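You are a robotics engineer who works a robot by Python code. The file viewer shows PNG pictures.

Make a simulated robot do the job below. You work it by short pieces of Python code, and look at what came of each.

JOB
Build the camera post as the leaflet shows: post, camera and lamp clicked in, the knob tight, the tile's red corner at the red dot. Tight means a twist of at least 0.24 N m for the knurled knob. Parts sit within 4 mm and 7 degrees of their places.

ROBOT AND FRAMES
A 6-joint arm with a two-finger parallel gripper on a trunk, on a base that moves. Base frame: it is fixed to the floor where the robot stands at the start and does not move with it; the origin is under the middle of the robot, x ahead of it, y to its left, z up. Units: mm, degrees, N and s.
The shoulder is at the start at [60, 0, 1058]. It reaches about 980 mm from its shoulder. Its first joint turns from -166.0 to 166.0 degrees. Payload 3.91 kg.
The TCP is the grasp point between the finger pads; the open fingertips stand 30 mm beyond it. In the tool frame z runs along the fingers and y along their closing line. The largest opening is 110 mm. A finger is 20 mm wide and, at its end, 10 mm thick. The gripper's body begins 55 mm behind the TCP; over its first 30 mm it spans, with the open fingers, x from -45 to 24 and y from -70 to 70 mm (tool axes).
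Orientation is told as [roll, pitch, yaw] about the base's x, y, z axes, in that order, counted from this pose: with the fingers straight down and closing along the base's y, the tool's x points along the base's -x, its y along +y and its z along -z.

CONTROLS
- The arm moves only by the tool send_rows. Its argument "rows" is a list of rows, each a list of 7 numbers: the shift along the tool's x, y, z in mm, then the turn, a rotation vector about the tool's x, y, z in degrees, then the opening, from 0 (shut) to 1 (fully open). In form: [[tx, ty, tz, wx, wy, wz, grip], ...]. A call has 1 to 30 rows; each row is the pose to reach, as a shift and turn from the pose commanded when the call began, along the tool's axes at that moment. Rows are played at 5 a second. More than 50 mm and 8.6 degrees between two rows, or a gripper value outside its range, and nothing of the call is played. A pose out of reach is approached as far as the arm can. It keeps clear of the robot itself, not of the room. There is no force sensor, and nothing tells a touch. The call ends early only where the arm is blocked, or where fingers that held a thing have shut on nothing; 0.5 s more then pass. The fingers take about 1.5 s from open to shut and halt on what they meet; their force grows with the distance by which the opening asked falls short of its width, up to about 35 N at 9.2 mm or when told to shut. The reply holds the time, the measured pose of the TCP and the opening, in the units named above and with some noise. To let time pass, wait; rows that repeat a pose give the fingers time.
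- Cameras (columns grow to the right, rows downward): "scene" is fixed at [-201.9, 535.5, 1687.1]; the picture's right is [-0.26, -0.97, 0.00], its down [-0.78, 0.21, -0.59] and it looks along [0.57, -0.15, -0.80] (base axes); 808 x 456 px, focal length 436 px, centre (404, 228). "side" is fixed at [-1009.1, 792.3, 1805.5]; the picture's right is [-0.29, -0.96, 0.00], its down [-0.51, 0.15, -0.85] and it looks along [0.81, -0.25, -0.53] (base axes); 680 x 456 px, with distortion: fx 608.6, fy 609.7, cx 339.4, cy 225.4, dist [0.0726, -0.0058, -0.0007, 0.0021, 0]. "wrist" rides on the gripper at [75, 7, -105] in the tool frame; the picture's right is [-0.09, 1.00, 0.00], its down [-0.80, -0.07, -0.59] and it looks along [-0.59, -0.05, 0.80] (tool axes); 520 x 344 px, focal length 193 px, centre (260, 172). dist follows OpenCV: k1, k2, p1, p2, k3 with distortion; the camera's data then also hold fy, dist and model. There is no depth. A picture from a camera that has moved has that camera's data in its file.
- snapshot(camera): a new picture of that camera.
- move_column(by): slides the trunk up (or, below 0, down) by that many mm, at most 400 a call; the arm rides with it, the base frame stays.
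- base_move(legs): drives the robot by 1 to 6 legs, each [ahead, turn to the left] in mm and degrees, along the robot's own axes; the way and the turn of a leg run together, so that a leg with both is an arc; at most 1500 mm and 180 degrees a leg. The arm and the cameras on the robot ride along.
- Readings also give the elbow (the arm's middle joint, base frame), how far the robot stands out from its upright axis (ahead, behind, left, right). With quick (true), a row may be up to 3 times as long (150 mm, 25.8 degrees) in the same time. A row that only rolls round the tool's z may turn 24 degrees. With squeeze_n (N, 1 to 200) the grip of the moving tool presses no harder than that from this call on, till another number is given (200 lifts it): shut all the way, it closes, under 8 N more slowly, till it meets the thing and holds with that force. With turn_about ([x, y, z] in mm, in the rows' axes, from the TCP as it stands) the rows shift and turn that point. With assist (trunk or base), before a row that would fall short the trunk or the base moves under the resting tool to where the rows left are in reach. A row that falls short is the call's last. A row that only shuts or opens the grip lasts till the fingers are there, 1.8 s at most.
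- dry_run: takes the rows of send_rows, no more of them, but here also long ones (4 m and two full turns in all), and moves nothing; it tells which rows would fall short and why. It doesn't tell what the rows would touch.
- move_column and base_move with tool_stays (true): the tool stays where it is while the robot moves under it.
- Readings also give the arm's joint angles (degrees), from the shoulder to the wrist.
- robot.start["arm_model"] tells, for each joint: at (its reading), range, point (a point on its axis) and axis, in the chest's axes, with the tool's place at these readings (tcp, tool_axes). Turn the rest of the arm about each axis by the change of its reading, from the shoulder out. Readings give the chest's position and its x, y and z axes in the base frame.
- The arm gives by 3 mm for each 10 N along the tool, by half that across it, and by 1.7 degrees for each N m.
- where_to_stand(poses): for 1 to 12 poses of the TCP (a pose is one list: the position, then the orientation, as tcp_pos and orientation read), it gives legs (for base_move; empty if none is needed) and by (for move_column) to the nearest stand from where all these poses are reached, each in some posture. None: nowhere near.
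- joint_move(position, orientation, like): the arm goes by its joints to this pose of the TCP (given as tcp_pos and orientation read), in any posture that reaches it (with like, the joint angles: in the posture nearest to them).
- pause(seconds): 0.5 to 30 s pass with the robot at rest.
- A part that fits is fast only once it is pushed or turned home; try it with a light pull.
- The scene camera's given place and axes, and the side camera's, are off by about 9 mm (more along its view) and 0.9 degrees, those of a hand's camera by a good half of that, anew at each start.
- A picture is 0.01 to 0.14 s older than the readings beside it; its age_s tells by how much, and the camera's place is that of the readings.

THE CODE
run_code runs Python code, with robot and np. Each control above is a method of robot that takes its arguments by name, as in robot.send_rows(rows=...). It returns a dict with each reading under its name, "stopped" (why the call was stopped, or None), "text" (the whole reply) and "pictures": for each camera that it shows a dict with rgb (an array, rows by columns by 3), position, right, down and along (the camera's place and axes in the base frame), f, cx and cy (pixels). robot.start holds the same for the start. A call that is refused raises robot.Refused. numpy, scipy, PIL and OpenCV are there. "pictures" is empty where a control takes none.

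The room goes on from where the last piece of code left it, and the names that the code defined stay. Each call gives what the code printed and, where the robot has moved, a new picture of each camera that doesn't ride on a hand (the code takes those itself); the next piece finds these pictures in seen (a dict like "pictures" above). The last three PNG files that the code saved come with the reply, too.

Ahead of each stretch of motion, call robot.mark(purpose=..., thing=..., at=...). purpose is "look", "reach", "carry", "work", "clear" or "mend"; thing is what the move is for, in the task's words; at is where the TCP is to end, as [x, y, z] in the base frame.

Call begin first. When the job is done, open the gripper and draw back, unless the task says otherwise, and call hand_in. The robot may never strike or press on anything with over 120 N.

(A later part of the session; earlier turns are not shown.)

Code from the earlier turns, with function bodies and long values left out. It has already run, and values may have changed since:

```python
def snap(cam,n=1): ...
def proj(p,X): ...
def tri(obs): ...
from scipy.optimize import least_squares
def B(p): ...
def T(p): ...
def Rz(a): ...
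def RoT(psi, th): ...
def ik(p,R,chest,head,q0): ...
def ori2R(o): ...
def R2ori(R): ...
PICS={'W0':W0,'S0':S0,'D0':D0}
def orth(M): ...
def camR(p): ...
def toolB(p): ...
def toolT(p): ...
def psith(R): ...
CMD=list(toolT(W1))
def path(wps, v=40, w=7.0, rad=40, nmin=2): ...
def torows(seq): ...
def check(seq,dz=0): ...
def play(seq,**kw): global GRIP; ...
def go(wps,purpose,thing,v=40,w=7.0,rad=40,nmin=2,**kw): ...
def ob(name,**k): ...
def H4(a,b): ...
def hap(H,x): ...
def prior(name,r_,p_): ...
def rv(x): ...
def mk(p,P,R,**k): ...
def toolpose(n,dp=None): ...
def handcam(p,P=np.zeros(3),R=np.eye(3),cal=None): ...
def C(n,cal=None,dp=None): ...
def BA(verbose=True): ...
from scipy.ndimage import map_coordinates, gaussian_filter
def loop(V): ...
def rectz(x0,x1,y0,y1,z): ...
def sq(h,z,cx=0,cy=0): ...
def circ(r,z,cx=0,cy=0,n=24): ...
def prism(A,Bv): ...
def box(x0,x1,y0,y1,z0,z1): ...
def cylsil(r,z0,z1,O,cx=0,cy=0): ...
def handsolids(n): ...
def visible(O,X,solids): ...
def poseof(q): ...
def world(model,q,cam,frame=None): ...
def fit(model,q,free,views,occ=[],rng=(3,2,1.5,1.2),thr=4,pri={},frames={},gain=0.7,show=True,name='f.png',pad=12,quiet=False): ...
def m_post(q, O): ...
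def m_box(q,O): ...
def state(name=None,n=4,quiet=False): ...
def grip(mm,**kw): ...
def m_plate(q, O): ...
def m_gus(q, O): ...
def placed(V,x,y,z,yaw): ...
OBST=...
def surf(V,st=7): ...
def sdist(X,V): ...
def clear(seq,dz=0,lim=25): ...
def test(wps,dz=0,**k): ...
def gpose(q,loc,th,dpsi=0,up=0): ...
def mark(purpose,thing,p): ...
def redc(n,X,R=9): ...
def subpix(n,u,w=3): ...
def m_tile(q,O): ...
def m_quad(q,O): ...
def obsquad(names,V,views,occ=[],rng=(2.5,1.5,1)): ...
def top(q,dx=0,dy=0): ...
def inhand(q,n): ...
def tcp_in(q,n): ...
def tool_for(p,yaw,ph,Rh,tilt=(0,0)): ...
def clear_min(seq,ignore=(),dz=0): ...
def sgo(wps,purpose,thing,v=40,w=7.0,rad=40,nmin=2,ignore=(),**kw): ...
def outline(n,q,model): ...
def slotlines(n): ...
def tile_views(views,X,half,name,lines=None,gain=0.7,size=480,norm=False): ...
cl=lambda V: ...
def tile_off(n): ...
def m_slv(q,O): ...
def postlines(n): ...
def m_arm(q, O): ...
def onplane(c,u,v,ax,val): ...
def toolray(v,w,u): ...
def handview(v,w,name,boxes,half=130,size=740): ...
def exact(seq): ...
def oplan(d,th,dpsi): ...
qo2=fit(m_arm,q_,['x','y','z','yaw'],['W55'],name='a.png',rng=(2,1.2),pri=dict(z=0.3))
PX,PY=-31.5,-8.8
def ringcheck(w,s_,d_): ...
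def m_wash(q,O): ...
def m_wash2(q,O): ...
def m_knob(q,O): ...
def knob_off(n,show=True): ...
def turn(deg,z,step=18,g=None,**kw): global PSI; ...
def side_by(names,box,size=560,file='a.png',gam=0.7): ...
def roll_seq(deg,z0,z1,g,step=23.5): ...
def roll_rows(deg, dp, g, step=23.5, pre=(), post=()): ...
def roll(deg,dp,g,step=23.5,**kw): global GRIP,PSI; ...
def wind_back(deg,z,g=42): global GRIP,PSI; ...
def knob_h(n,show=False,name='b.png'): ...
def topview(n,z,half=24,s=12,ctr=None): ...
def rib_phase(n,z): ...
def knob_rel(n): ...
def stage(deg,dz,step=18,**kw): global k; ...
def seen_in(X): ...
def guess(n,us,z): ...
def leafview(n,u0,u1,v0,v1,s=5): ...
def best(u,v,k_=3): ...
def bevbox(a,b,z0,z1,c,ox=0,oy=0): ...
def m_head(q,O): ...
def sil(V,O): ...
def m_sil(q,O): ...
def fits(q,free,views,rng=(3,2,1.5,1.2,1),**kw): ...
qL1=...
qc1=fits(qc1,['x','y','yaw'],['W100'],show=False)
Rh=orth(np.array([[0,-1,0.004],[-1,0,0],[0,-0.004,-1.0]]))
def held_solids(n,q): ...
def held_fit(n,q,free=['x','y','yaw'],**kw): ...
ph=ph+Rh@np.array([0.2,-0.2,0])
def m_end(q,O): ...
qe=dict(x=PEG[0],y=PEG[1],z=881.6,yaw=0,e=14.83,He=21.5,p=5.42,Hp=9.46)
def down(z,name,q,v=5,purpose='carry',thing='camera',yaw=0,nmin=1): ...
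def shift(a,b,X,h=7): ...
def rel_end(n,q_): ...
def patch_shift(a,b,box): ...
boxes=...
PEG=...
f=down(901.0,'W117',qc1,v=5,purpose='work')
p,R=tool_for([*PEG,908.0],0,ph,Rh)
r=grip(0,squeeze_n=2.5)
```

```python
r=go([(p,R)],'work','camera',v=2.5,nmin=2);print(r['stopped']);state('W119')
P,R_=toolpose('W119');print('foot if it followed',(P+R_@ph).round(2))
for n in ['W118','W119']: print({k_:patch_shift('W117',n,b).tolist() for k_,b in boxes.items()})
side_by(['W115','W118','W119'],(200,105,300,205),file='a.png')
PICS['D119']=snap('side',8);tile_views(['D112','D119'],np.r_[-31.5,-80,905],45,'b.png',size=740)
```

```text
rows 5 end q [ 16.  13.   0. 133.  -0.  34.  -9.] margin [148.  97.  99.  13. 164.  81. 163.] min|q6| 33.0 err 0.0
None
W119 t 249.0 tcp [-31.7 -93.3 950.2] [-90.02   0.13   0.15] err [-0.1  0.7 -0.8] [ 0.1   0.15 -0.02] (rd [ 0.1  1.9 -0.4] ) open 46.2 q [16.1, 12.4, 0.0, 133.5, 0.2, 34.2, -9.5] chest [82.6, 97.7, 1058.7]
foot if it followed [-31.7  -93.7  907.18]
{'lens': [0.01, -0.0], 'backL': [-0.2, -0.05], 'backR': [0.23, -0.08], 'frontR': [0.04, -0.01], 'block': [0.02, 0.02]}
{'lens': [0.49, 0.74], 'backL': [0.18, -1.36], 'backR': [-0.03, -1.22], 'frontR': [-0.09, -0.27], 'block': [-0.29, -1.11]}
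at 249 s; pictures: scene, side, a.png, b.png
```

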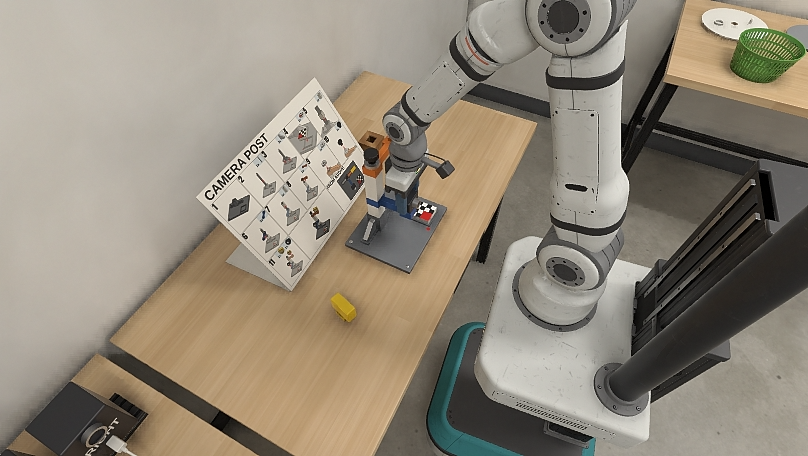

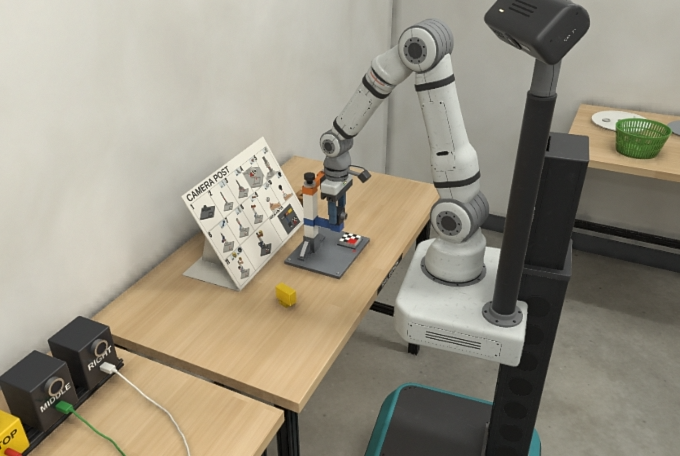

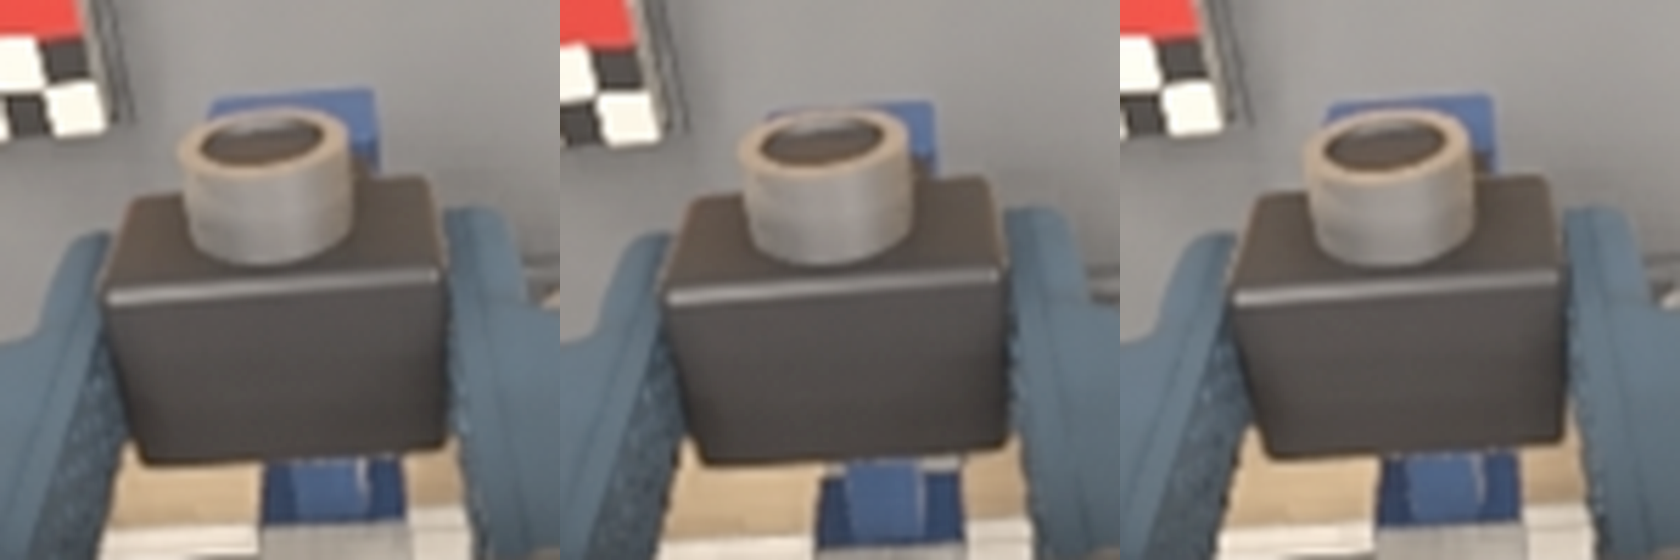

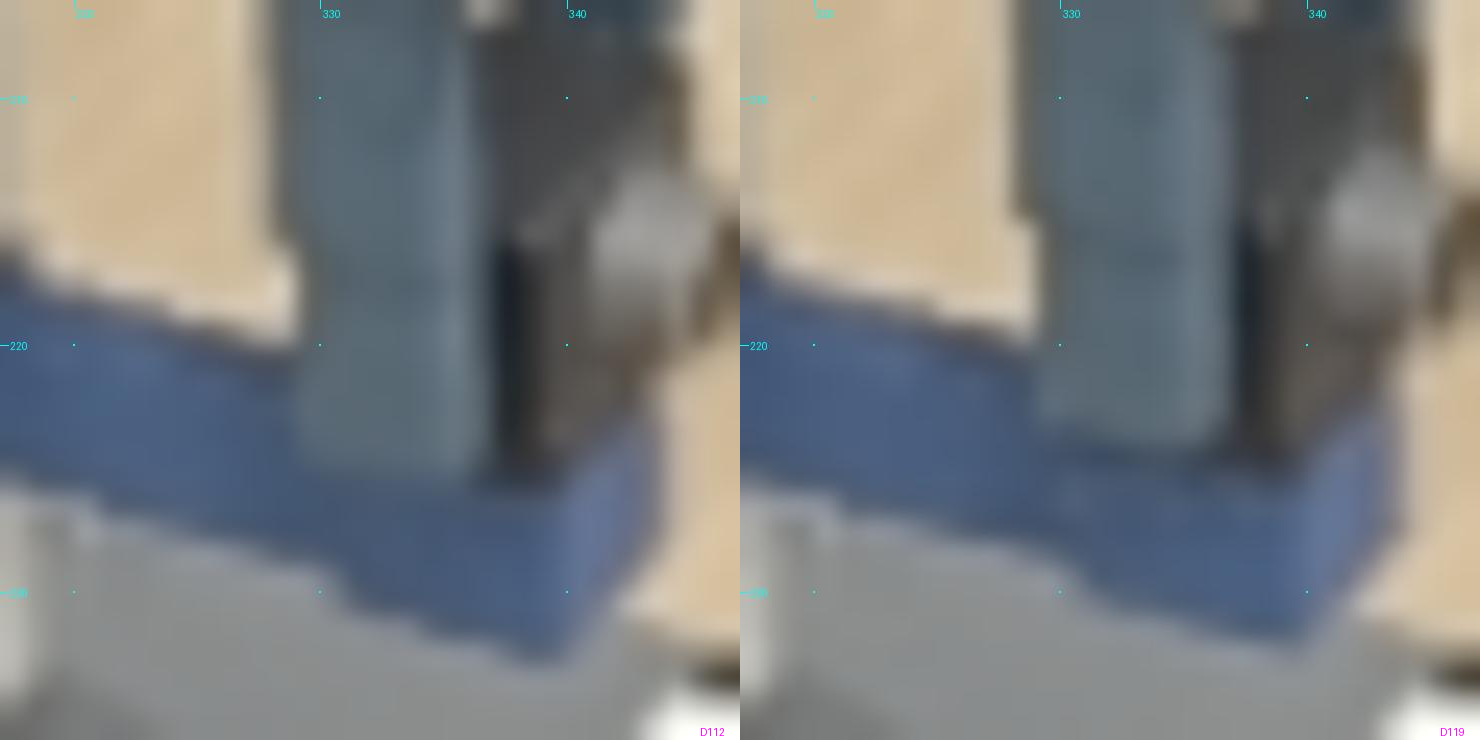

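```python
def rigid_check(a,b,pts,obs,scale_obs=None):
    c=C(a);P,R_=toolpose(a);F=lambda V:(V@Rh.T+ph)@R_.T+P
    V=np.array(pts,float);u0=proj(c,F(V))
    def pred(x):
        W=V.copy();W[-1,2]-=x[3];W=W@rv([x[2],0,0]).T+[0,x[0],x[1]];return proj(c,F(W))-u0
    for gap in (0,1,2,3):
        r=least_squares(lambda x:np.r_[pred(np.r_[x,gap])[:,1]-obs,0.001*x],[0,0,0]);print('gap',gap,'dy,dz,rx',r.x.round(2),'res',r.fun[:len(obs)].round(2))
def edge_y(n,x0,x1,y0,y1):
    a=PICS[n]['rgb'][y0:y1,x0:x1].mean(1);g=np.linalg.norm(np.diff(a,axis=0),axis=1);j=g.argmax();lo,hi=max(0,j-2),min(len(g),j+3);w=g[lo:hi]**2
    return y0+1+(np.arange(lo,hi)*w).sum()/w.sum()
reg={'lens rim low':(243,251,121,127),'lens glass top':(243,251,131,138),'back':(226,238,183,192),'front bottom':(268,275,132,141),'block':(259,265,117,128)}
Y={n:np.array([edge_y(n,*b) for b in reg.values()]) for n in ['W115','W117','W118','W119']}
for n in Y: print(n,Y[n].round(2))
pts=[[0,-28.5,34.5],[12,14.5,41.3],[-18,-15,13],[-11,-14.8,-21]]
rigid_check('W118','W119',pts,(Y['W119']-Y['W118'])[1:])
for n in ['W118','W119']: held_fit(n,qc1,free=['x','y','z'],show=False)
side_by(['W115','W118','W119'],(225,110,285,160),file='a.png')
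```

```text
W115 [122.72 134.67 188.67 136.51 120.97]
W117 [124.88 134.66 188.7  136.6  123.15]
W118 [125.06 134.66 188.7  136.59 123.15]
W119 [124.32 135.68 187.5  136.24 121.99]
gap 0 dy,dz,rx [ 0.66 -3.45 -2.03] res [-0.03 -0.01  0.06 -0.03]
gap 1 dy,dz,rx [ 1.02 -3.71 -1.69] res [-0.08 -0.02  0.19 -0.09]
gap 2 dy,dz,rx [ 1.38 -3.96 -1.36] res [-0.13 -0.04  0.32 -0.14]
gap 3 dy,dz,rx [ 1.72 -4.19 -1.03] res [-0.19 -0.06  0.44 -0.19]
x=0.26(0.08) y=0.66(0.17) z=0.04(0.23) | n 109 med px 0.19
x=-0.08(0.08) y=1.54(0.18) z=-2.57(0.24) | n 109 med px 0.19
at 249 s; pictures: a.png
```

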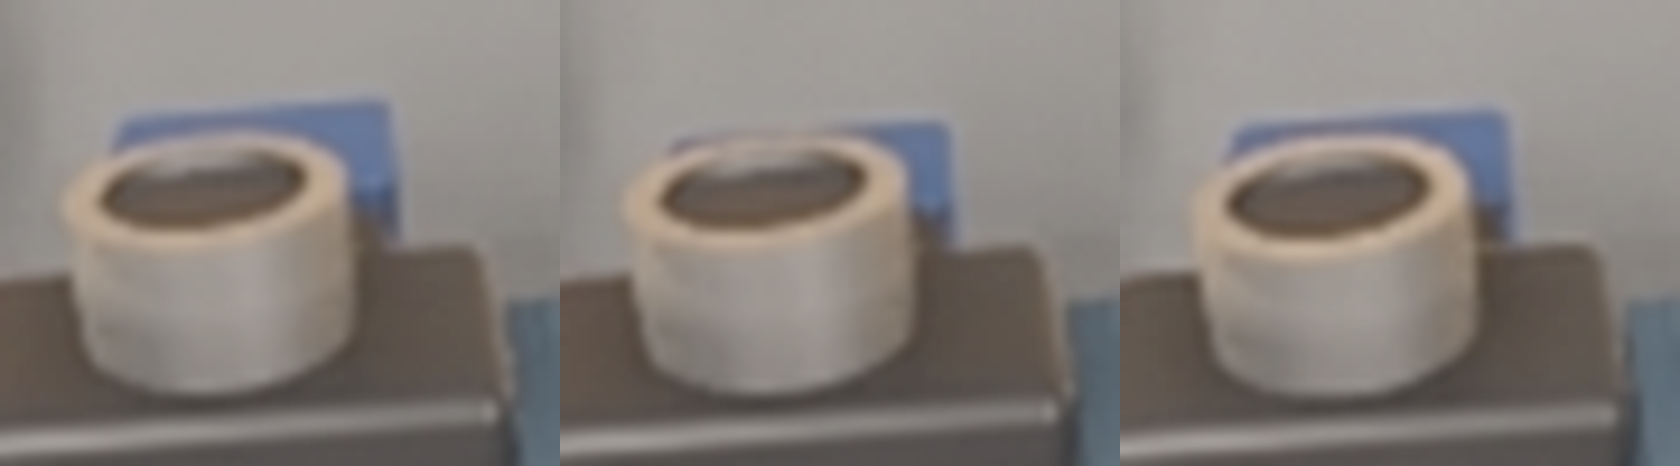

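```python
HELD=None
OBST['camera']=placed(box(-23,23,-29,15.5,0,42)[1],-31.6,-94.2,903,0)
p,R=gpose(qL1,[0,0,49],0,dpsi=-180)
mark('clear','camera',CMD[0]+[0,-8,48])
r=grip(58);print(r['opening']);state('W120')
if r['opening']>55:
    wp=[(CMD[0]+[0,-6,52],CMD[1],58),(np.array([-130,-108,1003]),RoT(-96,0),50),(p+[0,0,110],R,44),(p+[0,0,48],R,44)]
    r=sgo(wp,'reach','lamp',rad=22,squeeze_n=200);print(r['stopped']);state('W121')
    q=fits(qL1,['x','y','yaw'],['W121'],name='a.png',gain=1.0);print(tcp_in(q,'W121'))
    PICS['D121']=snap('side',8);PICS['S121']=snap('scene',8);tile_views(['S121','D121'],np.r_[-31.5,-70,925],70,'b.png',size=740)
```

```text
58.0
W120 t 249.6 tcp [-32.9 -95.6 950.7] [-90.08   0.13   0.11] err [-1.3 -1.6 -0.3] [ 0.1   0.11 -0.08] (rd [-2.5 -0.4 -0.5] ) open 58.0 q [16.0, 12.3, 0.0, 133.5, 0.2, 34.3, -9.4] chest [82.4, 97.4, 1058.8]
clearances: ['body-orange0 24@3%', 'body-washer 22@4%', 'body-knob 22@4%', 'finger-lamp 16@96%', 'finger-blue3 23@2%', 'finger-camera 5@11%']
rows 12 end q [-19.  29.   0. 123.  -0.  28.  42.] margin [145.  88.  99.  14. 164.  72. 130.] min|q6| 28.0 err 0.0
None
W121 t 252.4 tcp [-274.2  -60.1  875.6] [-106.44    0.09   -0.08] err [-0.  -0.1  0.1] [-0.11 -0.05  0.03] (rd [ 0.1  0.4 -0.1] ) open 43.9 q [-18.4, 28.8, 0.0, 123.4, 0.2, 27.8, 41.6] chest [82.3, 97.5, 1058.8]
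x=-274.96(0.07) y=-59.19(0.10) yaw=73.19(0.25) | n 135 med px 0.28
(array([-0.66, -0.95, 97.1 ]), array([-179.63,    0.09,   -0.08]))
at 252 s; pictures: scene, side, a.png, b.png
```

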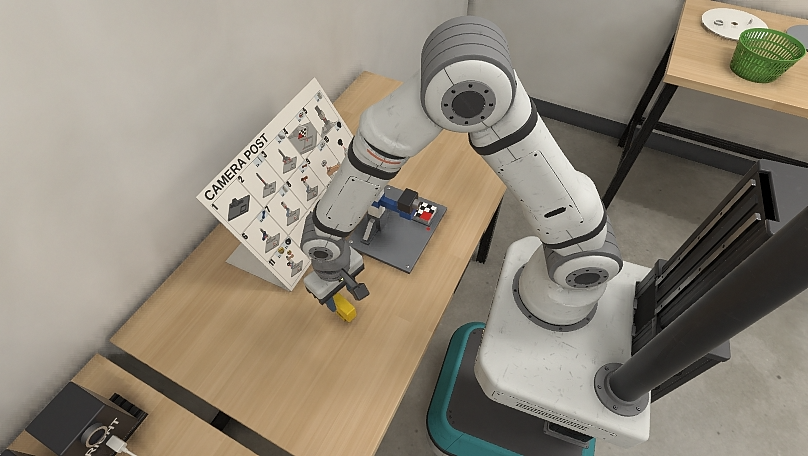

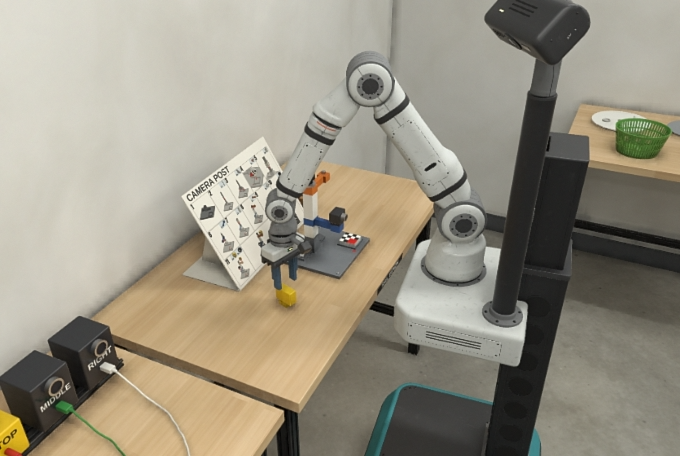

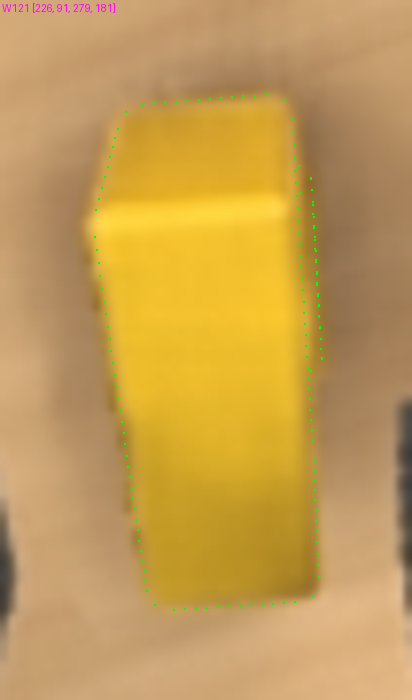

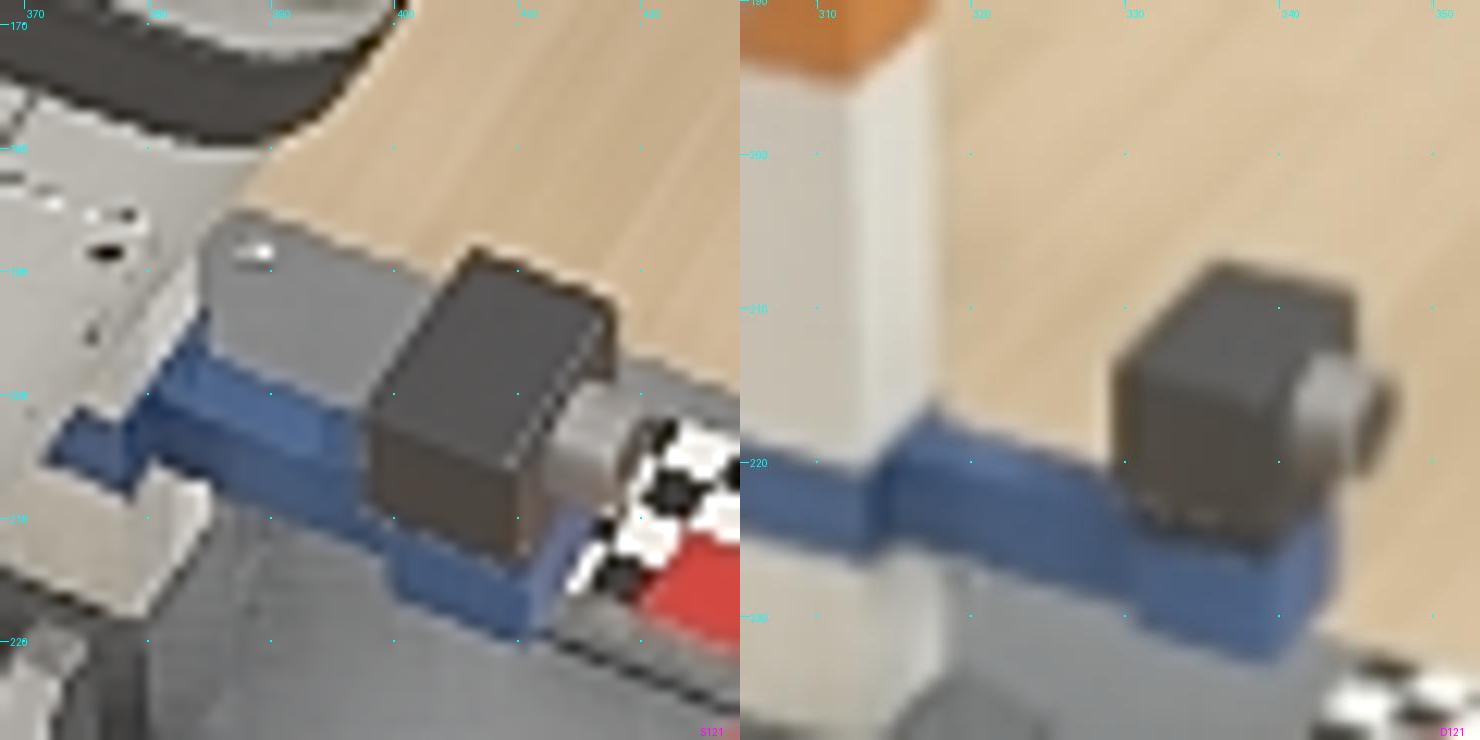

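```python
for v in ['W1','W42','W44','W53','W54','W8']:
    print(v,(Rz(qL1['yaw']).T@(C(v)['position']-[qL1['x'],qL1['y'],778.5])).round(),end=' ');fits(qL1,['x','y','yaw','a','b','H','hf','fa'],['W121',v],show=False,gain=1.0)
qL2=fits(qL1,['x','y','yaw','a','b','H','hf','fa'],['W121','W1','W42','W53'],name='a.png',gain=1.0)
q=fits(qL2,['x','y','yaw','a','b','H','hf','fa','ox','oy'],['W121','W1','W42','W53','W8','W95'],show=False,gain=1.0)
```

```text
W1 [ -25. -147.  411.] x=-274.90(0.06) y=-59.40(0.11) yaw=73.23(0.17) a=27.18(0.12) b=11.75(0.07) H=51.84(0.30) hf=11.14(0.42) fa=11.93(0.12) | n 230 med px 0.2
W42 [ 138. -227.  274.] x=-273.87(0.06) y=-59.67(0.07) yaw=73.45(0.20) a=27.35(0.08) b=11.06(0.08) H=52.12(0.11) hf=11.10(0.16) fa=13.10(0.09) | n 279 med px 0.2
W44 [ 138. -227.  266.] x=-274.74(0.07) y=-59.89(0.07) yaw=73.17(0.20) a=27.13(0.07) b=11.84(0.08) H=51.58(0.12) hf=12.06(0.17) fa=12.45(0.13) | n 271 med px 0.22
W53 [-100.   29.  168.] x=-274.79(0.14) y=-59.63(0.23) yaw=73.41(0.07) a=27.59(0.10) b=11.70(0.04) H=51.76(0.31) hf=11.27(0.49) fa=12.76(0.09) | n 377 med px 0.11
W54 [-100.   25.  127.] x=-274.24(0.06) y=-61.09(0.10) yaw=73.64(0.05) a=27.69(0.08) b=11.60(0.02) H=51.01(0.11) hf=11.08(0.17) fa=13.72(0.03) | n 437 med px 0.16
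W8 [  34. -231.  333.] x=-274.10(0.05) y=-60.16(0.07) yaw=73.37(0.17) a=27.33(0.07) b=10.87(0.07) H=52.60(0.14) hf=10.62(0.17) fa=13.09(0.08) | n 295 med px 0.12
x=-274.79(0.03) y=-59.64(0.05) yaw=73.55(0.06) a=27.24(0.06) b=11.62(0.02) H=52.06(0.10) hf=10.46(0.12) fa=12.82(0.05) | n 596 med px 0.18
x=-274.17(0.06) y=-59.83(0.13) yaw=73.39(0.06) a=27.88(0.06) b=11.78(0.02) H=51.11(0.08) hf=11.07(0.09) fa=13.41(0.04) ox=0.31(0.15) oy=0.52(0.05) | n 805 med px 0.2
at 252 s; pictures: a.png
```

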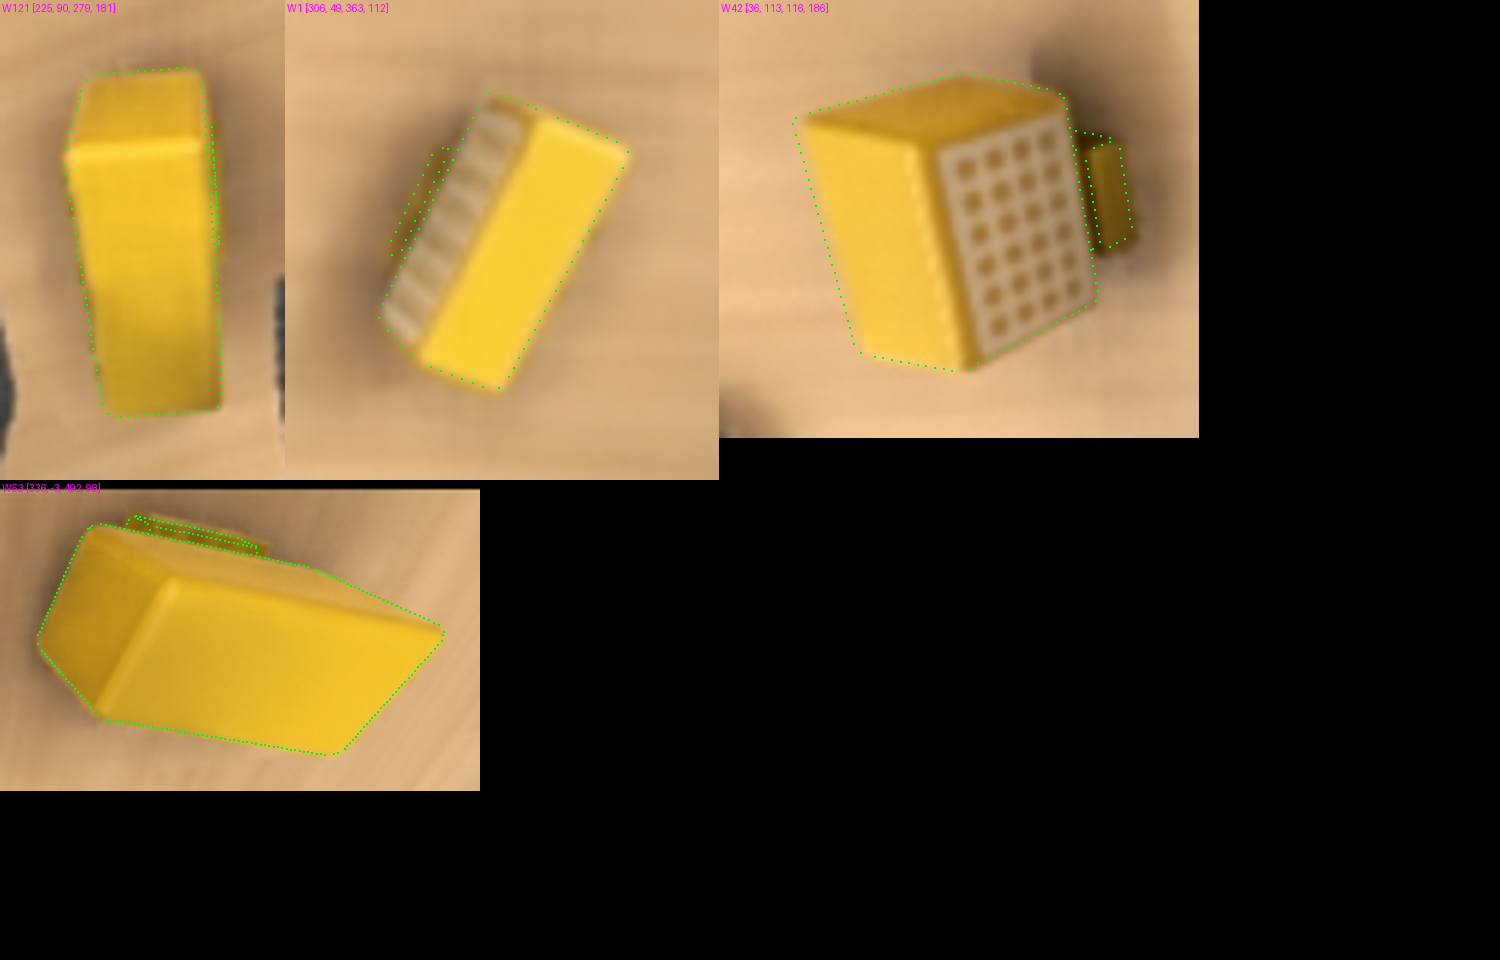

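```python
qL2=dict(qL2,a=27.45,b=11.65,H=51.7,hf=11.2,fa=13.2)
qL2=fits(qL2,['x','y','yaw'],['W121'],show=False,gain=1.0);qL2['yaw']=73.4
p,R=gpose(qL2,[0,0,49],0,dpsi=-180)
r=sgo([(p,R,37)],'reach','lamp',v=22);print(r['stopped']);state('W122')
q=fits(qL2,['x','y','yaw'],['W122'],name='a.png',gain=1.0);t=tcp_in(q,'W122');print(t)
if abs(t[0][0])<3 and abs(t[0][1])<2.5 and abs(t[0][2]-49)<3:
    r=grip(0,squeeze_n=200);state('W123');q=fits(qL2,['x','y','yaw'],['W123'],name='b.png',gain=1.0);print(tcp_in(q,'W123'));print(inhand(q,'W123'))
```

```text
x=-274.88(0.07) y=-59.25(0.09) yaw=72.87(0.20) | n 137 med px 0.28
clearances: ['finger-table 19@88%', 'finger-lamp 6@95%']
rows 4 end q [-19.  35.   0. 123.  -0.  22.  42.] margin [145.  83.  99.  24. 164.  88. 130.] min|q6| 22.0 err 0.0
None
W122 t 253.7 tcp [-273.7  -60.3  827.3] [-106.49    0.1     0.03] err [ 1.2 -1.1 -0.2] [-0.09  0.06  0.11] (rd [ 1.  -1.1 -0.6] ) open 36.8 q [-18.4, 35.3, 0.0, 123.3, 0.3, 21.5, 41.4] chest [82.2, 97.3, 1058.8]
x=-274.01(0.06) y=-59.70(0.08) yaw=73.72(0.14) | n 143 med px 0.34
(array([-0.53, -0.5 , 48.83]), array([179.8 ,   0.1 ,   0.03]))
W123 t 254.5 tcp [-273.7  -60.2  827.2] [-106.48    0.11   -0.04] err [ 1.2 -0.9 -0.3] [-0.12 -0.    0.12] (rd [ 1.  -1.  -0.8] ) open 23.1 q [-18.4, 35.3, 0.0, 123.2, 0.3, 21.5, 41.5] chest [82.3, 97.4, 1058.8]
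x=-273.59(0.08) y=-59.72(0.08) yaw=74.30(0.26) | n 93 med px 0.21
(array([-0.48, -0.03, 48.67]), array([179.21,   0.11,  -0.04]))
(array([-0.57356819,  0.06922903, 48.66872523]), array([[-0.9999042 ,  0.01370827,  0.0019183 ],
       [ 0.01370709,  0.99990586, -0.00062994],
       [-0.00192676, -0.00060358, -0.99999796]]))
at 255 s; pictures: scene, side, a.png, b.png
```

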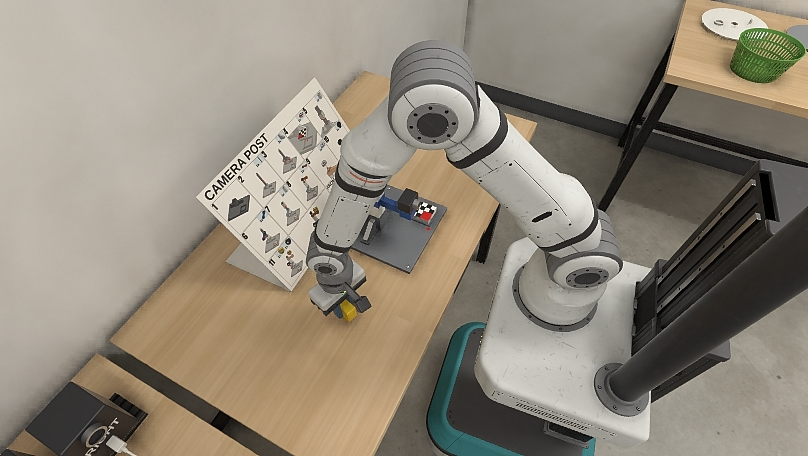

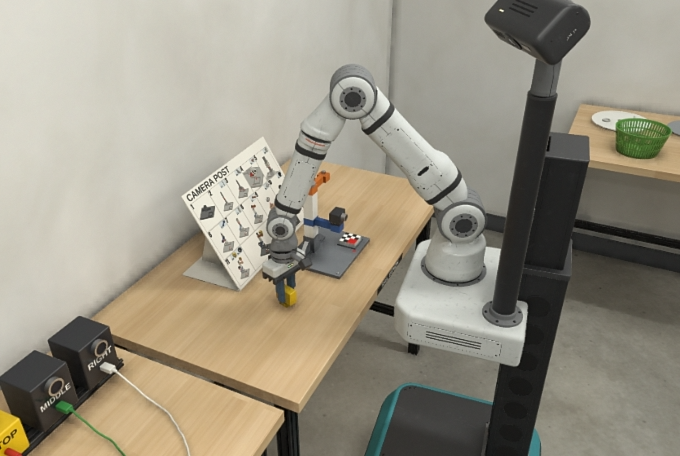

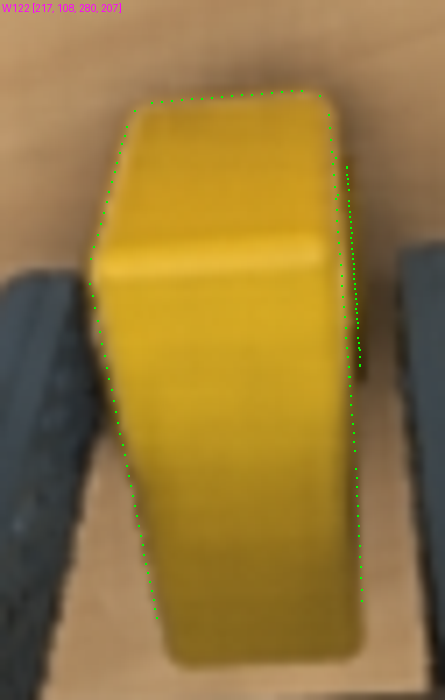

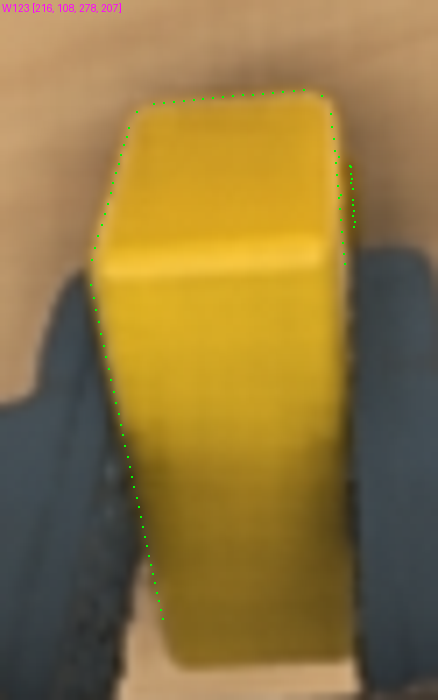

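```python
def handsolids(n):
    P,R=toolpose(n);o=PICS[n].get('open',109.7)/2;S=[box(-45,24.5,-72,72,-140,-54.5)[1]]
    for sg in(1,-1): S+=[box(-11.5,11.5,sg*(o+0.3),sg*(o+12),-60,31.5)[1],box(-12,12,sg*(o+3),sg*(o+18),-60,9)[1]]
    return [V@R.T+P for V in S]
for n in ['W122','W123']:
    q=fits(qL2,['x','y','yaw'],[n],name='b.png',gain=1.0);print(tcp_in(q,n))
ph=np.array([-0.5,0,48.7]);Rh=orth(np.array([[-1,0,0.002],[0,1,0],[-0.002,0,-1.0]]))
del OBST['lamp']
HELD=np.r_[surf(box(-28,28,-12,12,11,52)[1]),surf(box(-13.5,13.5,-13.5,13.5,0,11)[1])]@Rh.T+ph
qo3=dict(qo2,x=PX,y=PY,z=983.5,yaw=180);top=[OBST['washer'],OBST['knob']]
vs=['W76','W90','W96','W86','W92','W93','W94','W98','W99']
for v in vs:
    try: print(v,end=' ');q=fit(m_arm,qo3,['x','y','yaw'],[v],occ=top,rng=(2,1.5,1),show=False);print('    peg',placed(np.array([-q['D'],0,21.5]),q['x'],q['y'],q['z'],q['yaw']).round(1))
    except Exception as e: print(e)
q=fit(m_arm,dict(qo3,ry=0),['x','y','z','yaw','ry'],['W90','W96','W86','W94','W98','W99'],occ=top,rng=(2,1.5,1),name='a.png');P_,R_=poseof(q);print('    peg',(P_+R_@np.array([-q['D'],0,21.5])).round(1))
p,R=tool_for([53.5,-9.5,1004.5+55],0,ph,Rh);print(p,psith(R))
wp=[(CMD[0]+[0,0,90],CMD[1]),(np.array([-170,-75,1105]),RoT(-140,0)),(np.array([-30,-62,1128]),RoT(-165,0)),(p,R)]
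test(wp,w=8,rad=70)
```

```text
x=-274.03(0.05) y=-59.72(0.06) yaw=73.76(0.12) | n 167 med px 0.28
(array([-0.51, -0.52, 48.83]), array([179.75,   0.1 ,   0.03]))
x=-273.50(0.07) y=-59.80(0.07) yaw=73.94(0.22) | n 116 med px 0.2
(array([-0.42,  0.07, 48.67]), array([179.58,   0.11,  -0.04]))
W76 x=-32.71(0.06) y=-9.25(0.10) yaw=179.28(0.07) | n 328 med px 0.36
    peg [  52.5  -10.3 1005. ]
W90 x=-32.16(0.07) y=-8.84(0.08) yaw=179.14(0.06) | n 337 med px 0.38
    peg [  53.   -10.1 1005. ]
W96 x=-32.36(0.08) y=-9.79(0.06) yaw=179.93(0.06) | n 277 med px 0.21
    peg [  52.8   -9.9 1005. ]
W86 x=-32.04(0.10) y=-9.30(0.06) yaw=179.71(0.07) | n 235 med px 0.29
    peg [  53.1   -9.7 1005. ]
W92 x=-31.47(0.09) y=-10.00(0.07) yaw=180.64(0.07) | n 223 med px 0.27
    peg [  53.7   -9.  1005. ]
W93 x=-31.79(0.08) y=-10.68(0.07) yaw=180.70(0.07) | n 260 med px 0.28
    peg [  53.4   -9.6 1005. ]
W94 x=-32.35(0.06) y=-10.75(0.06) yaw=180.70(0.06) | n 296 med px 0.23
    peg [  52.8   -9.7 1005. ]
W98 x=-31.24(0.06) y=-10.68(0.07) yaw=180.26(0.07) | n 216 med px 0.17
    peg [  53.9  -10.3 1005. ]
W99 x=-31.36(0.08) y=-10.84(0.07) yaw=180.37(0.07) | n 253 med px 0.24
    peg [  53.8  -10.3 1005. ]
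x=-32.59(0.03) y=-10.24(0.03) z=985.27(0.08) yaw=180.39(0.03) ry=2.43(0.07) | n 1731 med px 0.36
    peg [  53.4   -9.7 1003.1]
[  53.09740081   -9.5        1108.2009026 ] [180.     0.11   0.  ]
rows 16 end q [ 25.  11.   0. 105.   0.  64.  72.] margin [139.  84.  99.  24. 164.  51. 100.] min|q6| 23.0 err 0.0
clearances: ['held-table 8@2%']
at 255 s; pictures: b.png, a.png
```

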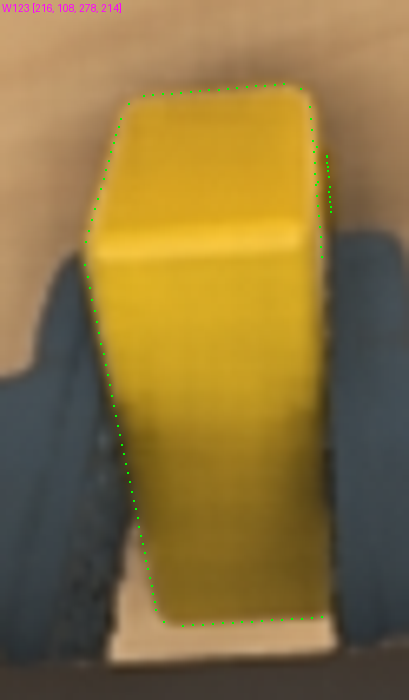

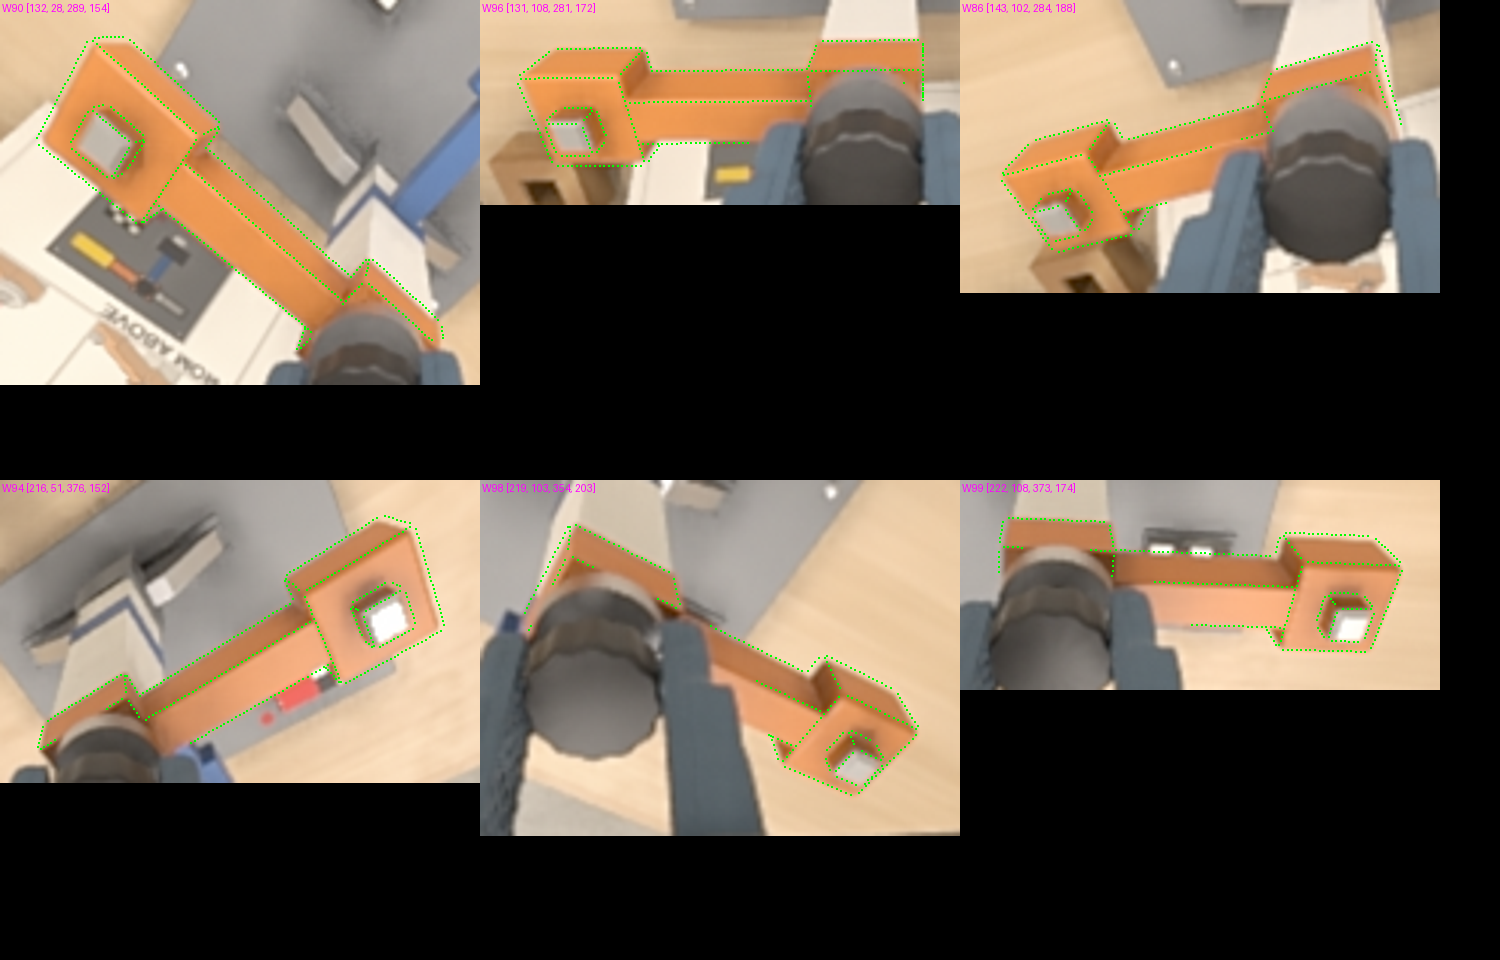

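```python
p,R=tool_for([53.7,-9.8,1003.5+55],0.2,ph,Rh,tilt=(0,1.5));wp[-1]=(p,R)
r=sgo(wp,'carry','lamp',w=8,rad=70);print(r['stopped']);state('W124')
P,R_=toolpose('W124');print('foot',(P+R_@ph).round(2))
held_fit('W124',qL2,name='b.png',gain=1.0)
def opeg(n,free=['x','y','yaw'],ry=2.2,z=985.0,**kw):
    q=fit(m_arm,dict(qo3,x=-32,y=-10,z=z,ry=ry),free,[n],occ=top+held_solids(n,qL2),rng=(2,1.5,1),**kw);P_,R_=poseof(q);pg=P_+R_@np.array([-q['D'],0,21.5]);print('    peg',pg.round(1));return pg
opeg('W124',name='a.png',pad=25);opeg('W124',ry=0,z=983.5,show=False)
qe2=dict(qe,x=53,y=-10,z=981.6,ry=2.2)
q=fit(m_end,qe2,['x','y'],['W124'],occ=held_solids('W124',qL2)+[np.array(box(-20,37.5,-17.5,-2.5,981,1005)[1])],rng=(2,1.5,1),show=False);P_,R_=poseof(q);print('    peg',(P_+R_@[0,0,21.5]).round(1))
```

```text
clearances: ['held-table 8@2%']
rows 16 end q [ 25.  12.   0. 105.   2.  64.  70.] margin [139.  84.  99.  24. 162.  51. 102.] min|q6| 23.0 err 0.0
None
W124 t 258.2 tcp [  56.6   -9.7 1105.1] [-179.67    1.66   -0.06] err [ 2.1  0.1 -2.1] [-0.06  0.05  0.13] (rd [ 1.5  0.1 -2.8] ) open 23.1 q [25.9, 11.8, 0.0, 104.7, 1.8, 64.1, 69.9] chest [82.2, 97.5, 1058.8]
foot [  55.73   -9.76 1056.4 ]
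x=0.05(0.08) y=-0.04(0.09) yaw=-0.96(0.29) | n 109 med px 0.28
x=-31.04(0.07) y=-9.93(0.09) yaw=180.01(0.09) | n 200 med px 0.19
    peg [  54.9   -9.9 1003.2]
x=-31.36(0.10) y=-9.92(0.09) yaw=180.01(0.09) | n 189 med px 0.17
    peg [  53.8   -9.9 1005. ]
x=53.94(0.15) y=-9.83(0.09) | n 62 med px 0.21
    peg [  54.8   -9.8 1003.1]
at 258 s; pictures: scene, side, b.png, a.png
```

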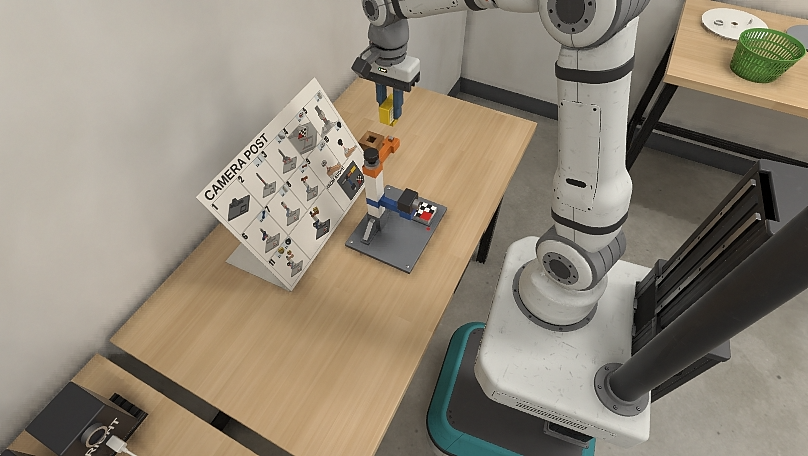

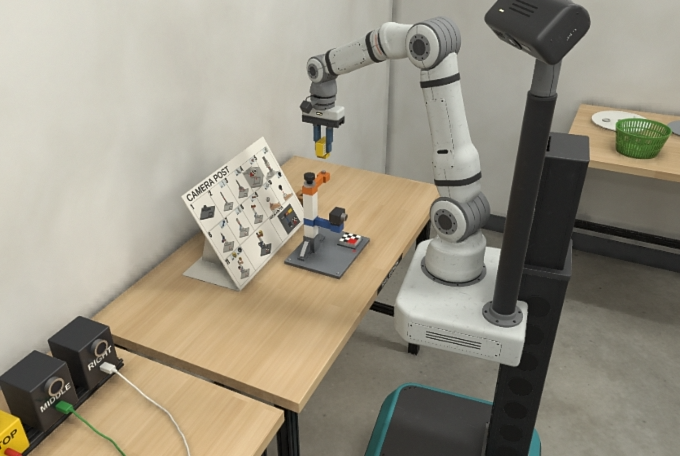

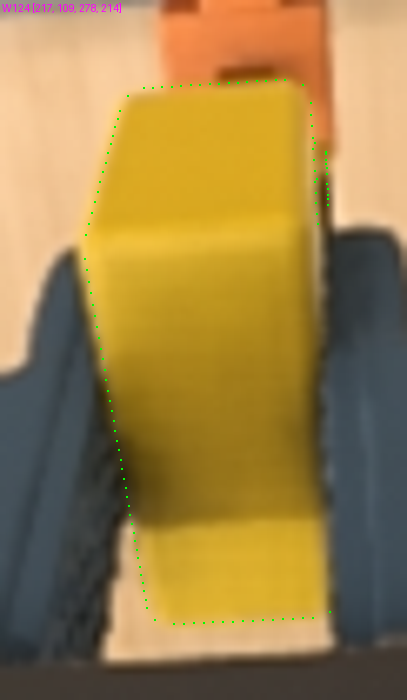

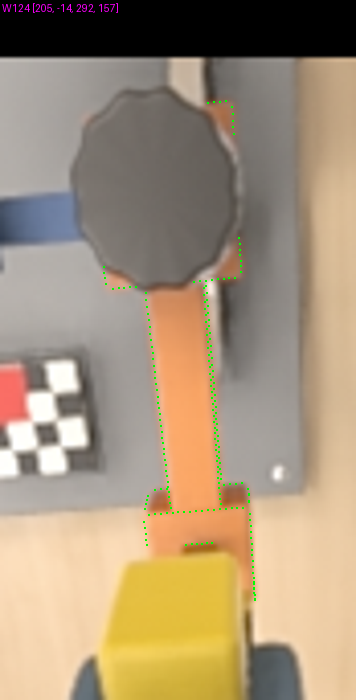

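```python
PEG=np.array([54.3,-9.9]);TILT=1.5
def downL(z,name,v=5,purpose='carry',nmin=1,**kw):
    p,R=tool_for([PEG[0]+np.radians(TILT)*max(0,z-1004),PEG[1],z],0.1,ph,Rh,tilt=(0,TILT))
    r=go([(p,R)],purpose,'lamp',v=v,nmin=nmin,**kw);state(name)
    P,R_=toolpose(name);print(r['stopped'],'foot',(P+R_@ph).round(2),'cmd z',z)
    print('  in hand:',end=' ');held_fit(name,qL2,show=False,gain=1.0)
    return (P+R_@ph)
f=downL(1020,'W125',v=18)
opeg('W125',name='a.png',pad=25);opeg('W125',ry=0,z=983.5,show=False)
PICS['D125']=snap('side',8);PICS['S125']=snap('scene',8)
print(shift('D99','D125',[60,-20,990],3),shift('S99','S125',[60,-24,990],3))
tile_views(['D99','D125'],np.r_[30,-10,1015],60,'b.png',size=740)
```

```text
rows 4 end q [ 26.  14.   0. 108.   2.  58.  70.] margin [138.  96.  99.  39. 162.  52. 102.] min|q6| 58.0 err 0.0
W125 t 259.5 tcp [  57.8   -9.8 1069.2] [-179.74    1.68   -0.06] err [2.3 0.2 0.5] [-0.06  0.07  0.16] (rd [2.4 0.5 0.9] ) open 23.1 q [26.0, 14.0, 0.0, 108.0, 1.9, 58.7, 69.6] chest [82.2, 97.4, 1058.8]
None foot [  56.92   -9.8  1020.53] cmd z 1020
  in hand: x=0.05(0.08) y=-0.12(0.07) yaw=-1.06(0.22) | n 102 med px 0.2
x=-32.30(0.15) y=-9.82(0.08) yaw=179.85(0.10) | n 180 med px 0.24
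    peg [  53.6  -10.  1003.2]
x=-30.48(0.16) y=-9.85(0.09) yaw=179.92(0.10) | n 182 med px 0.29
    peg [  54.7  -10.  1005. ]
[0.27 0.52] [0.73 0.24]
at 260 s; pictures: scene, side, a.png, b.png
```

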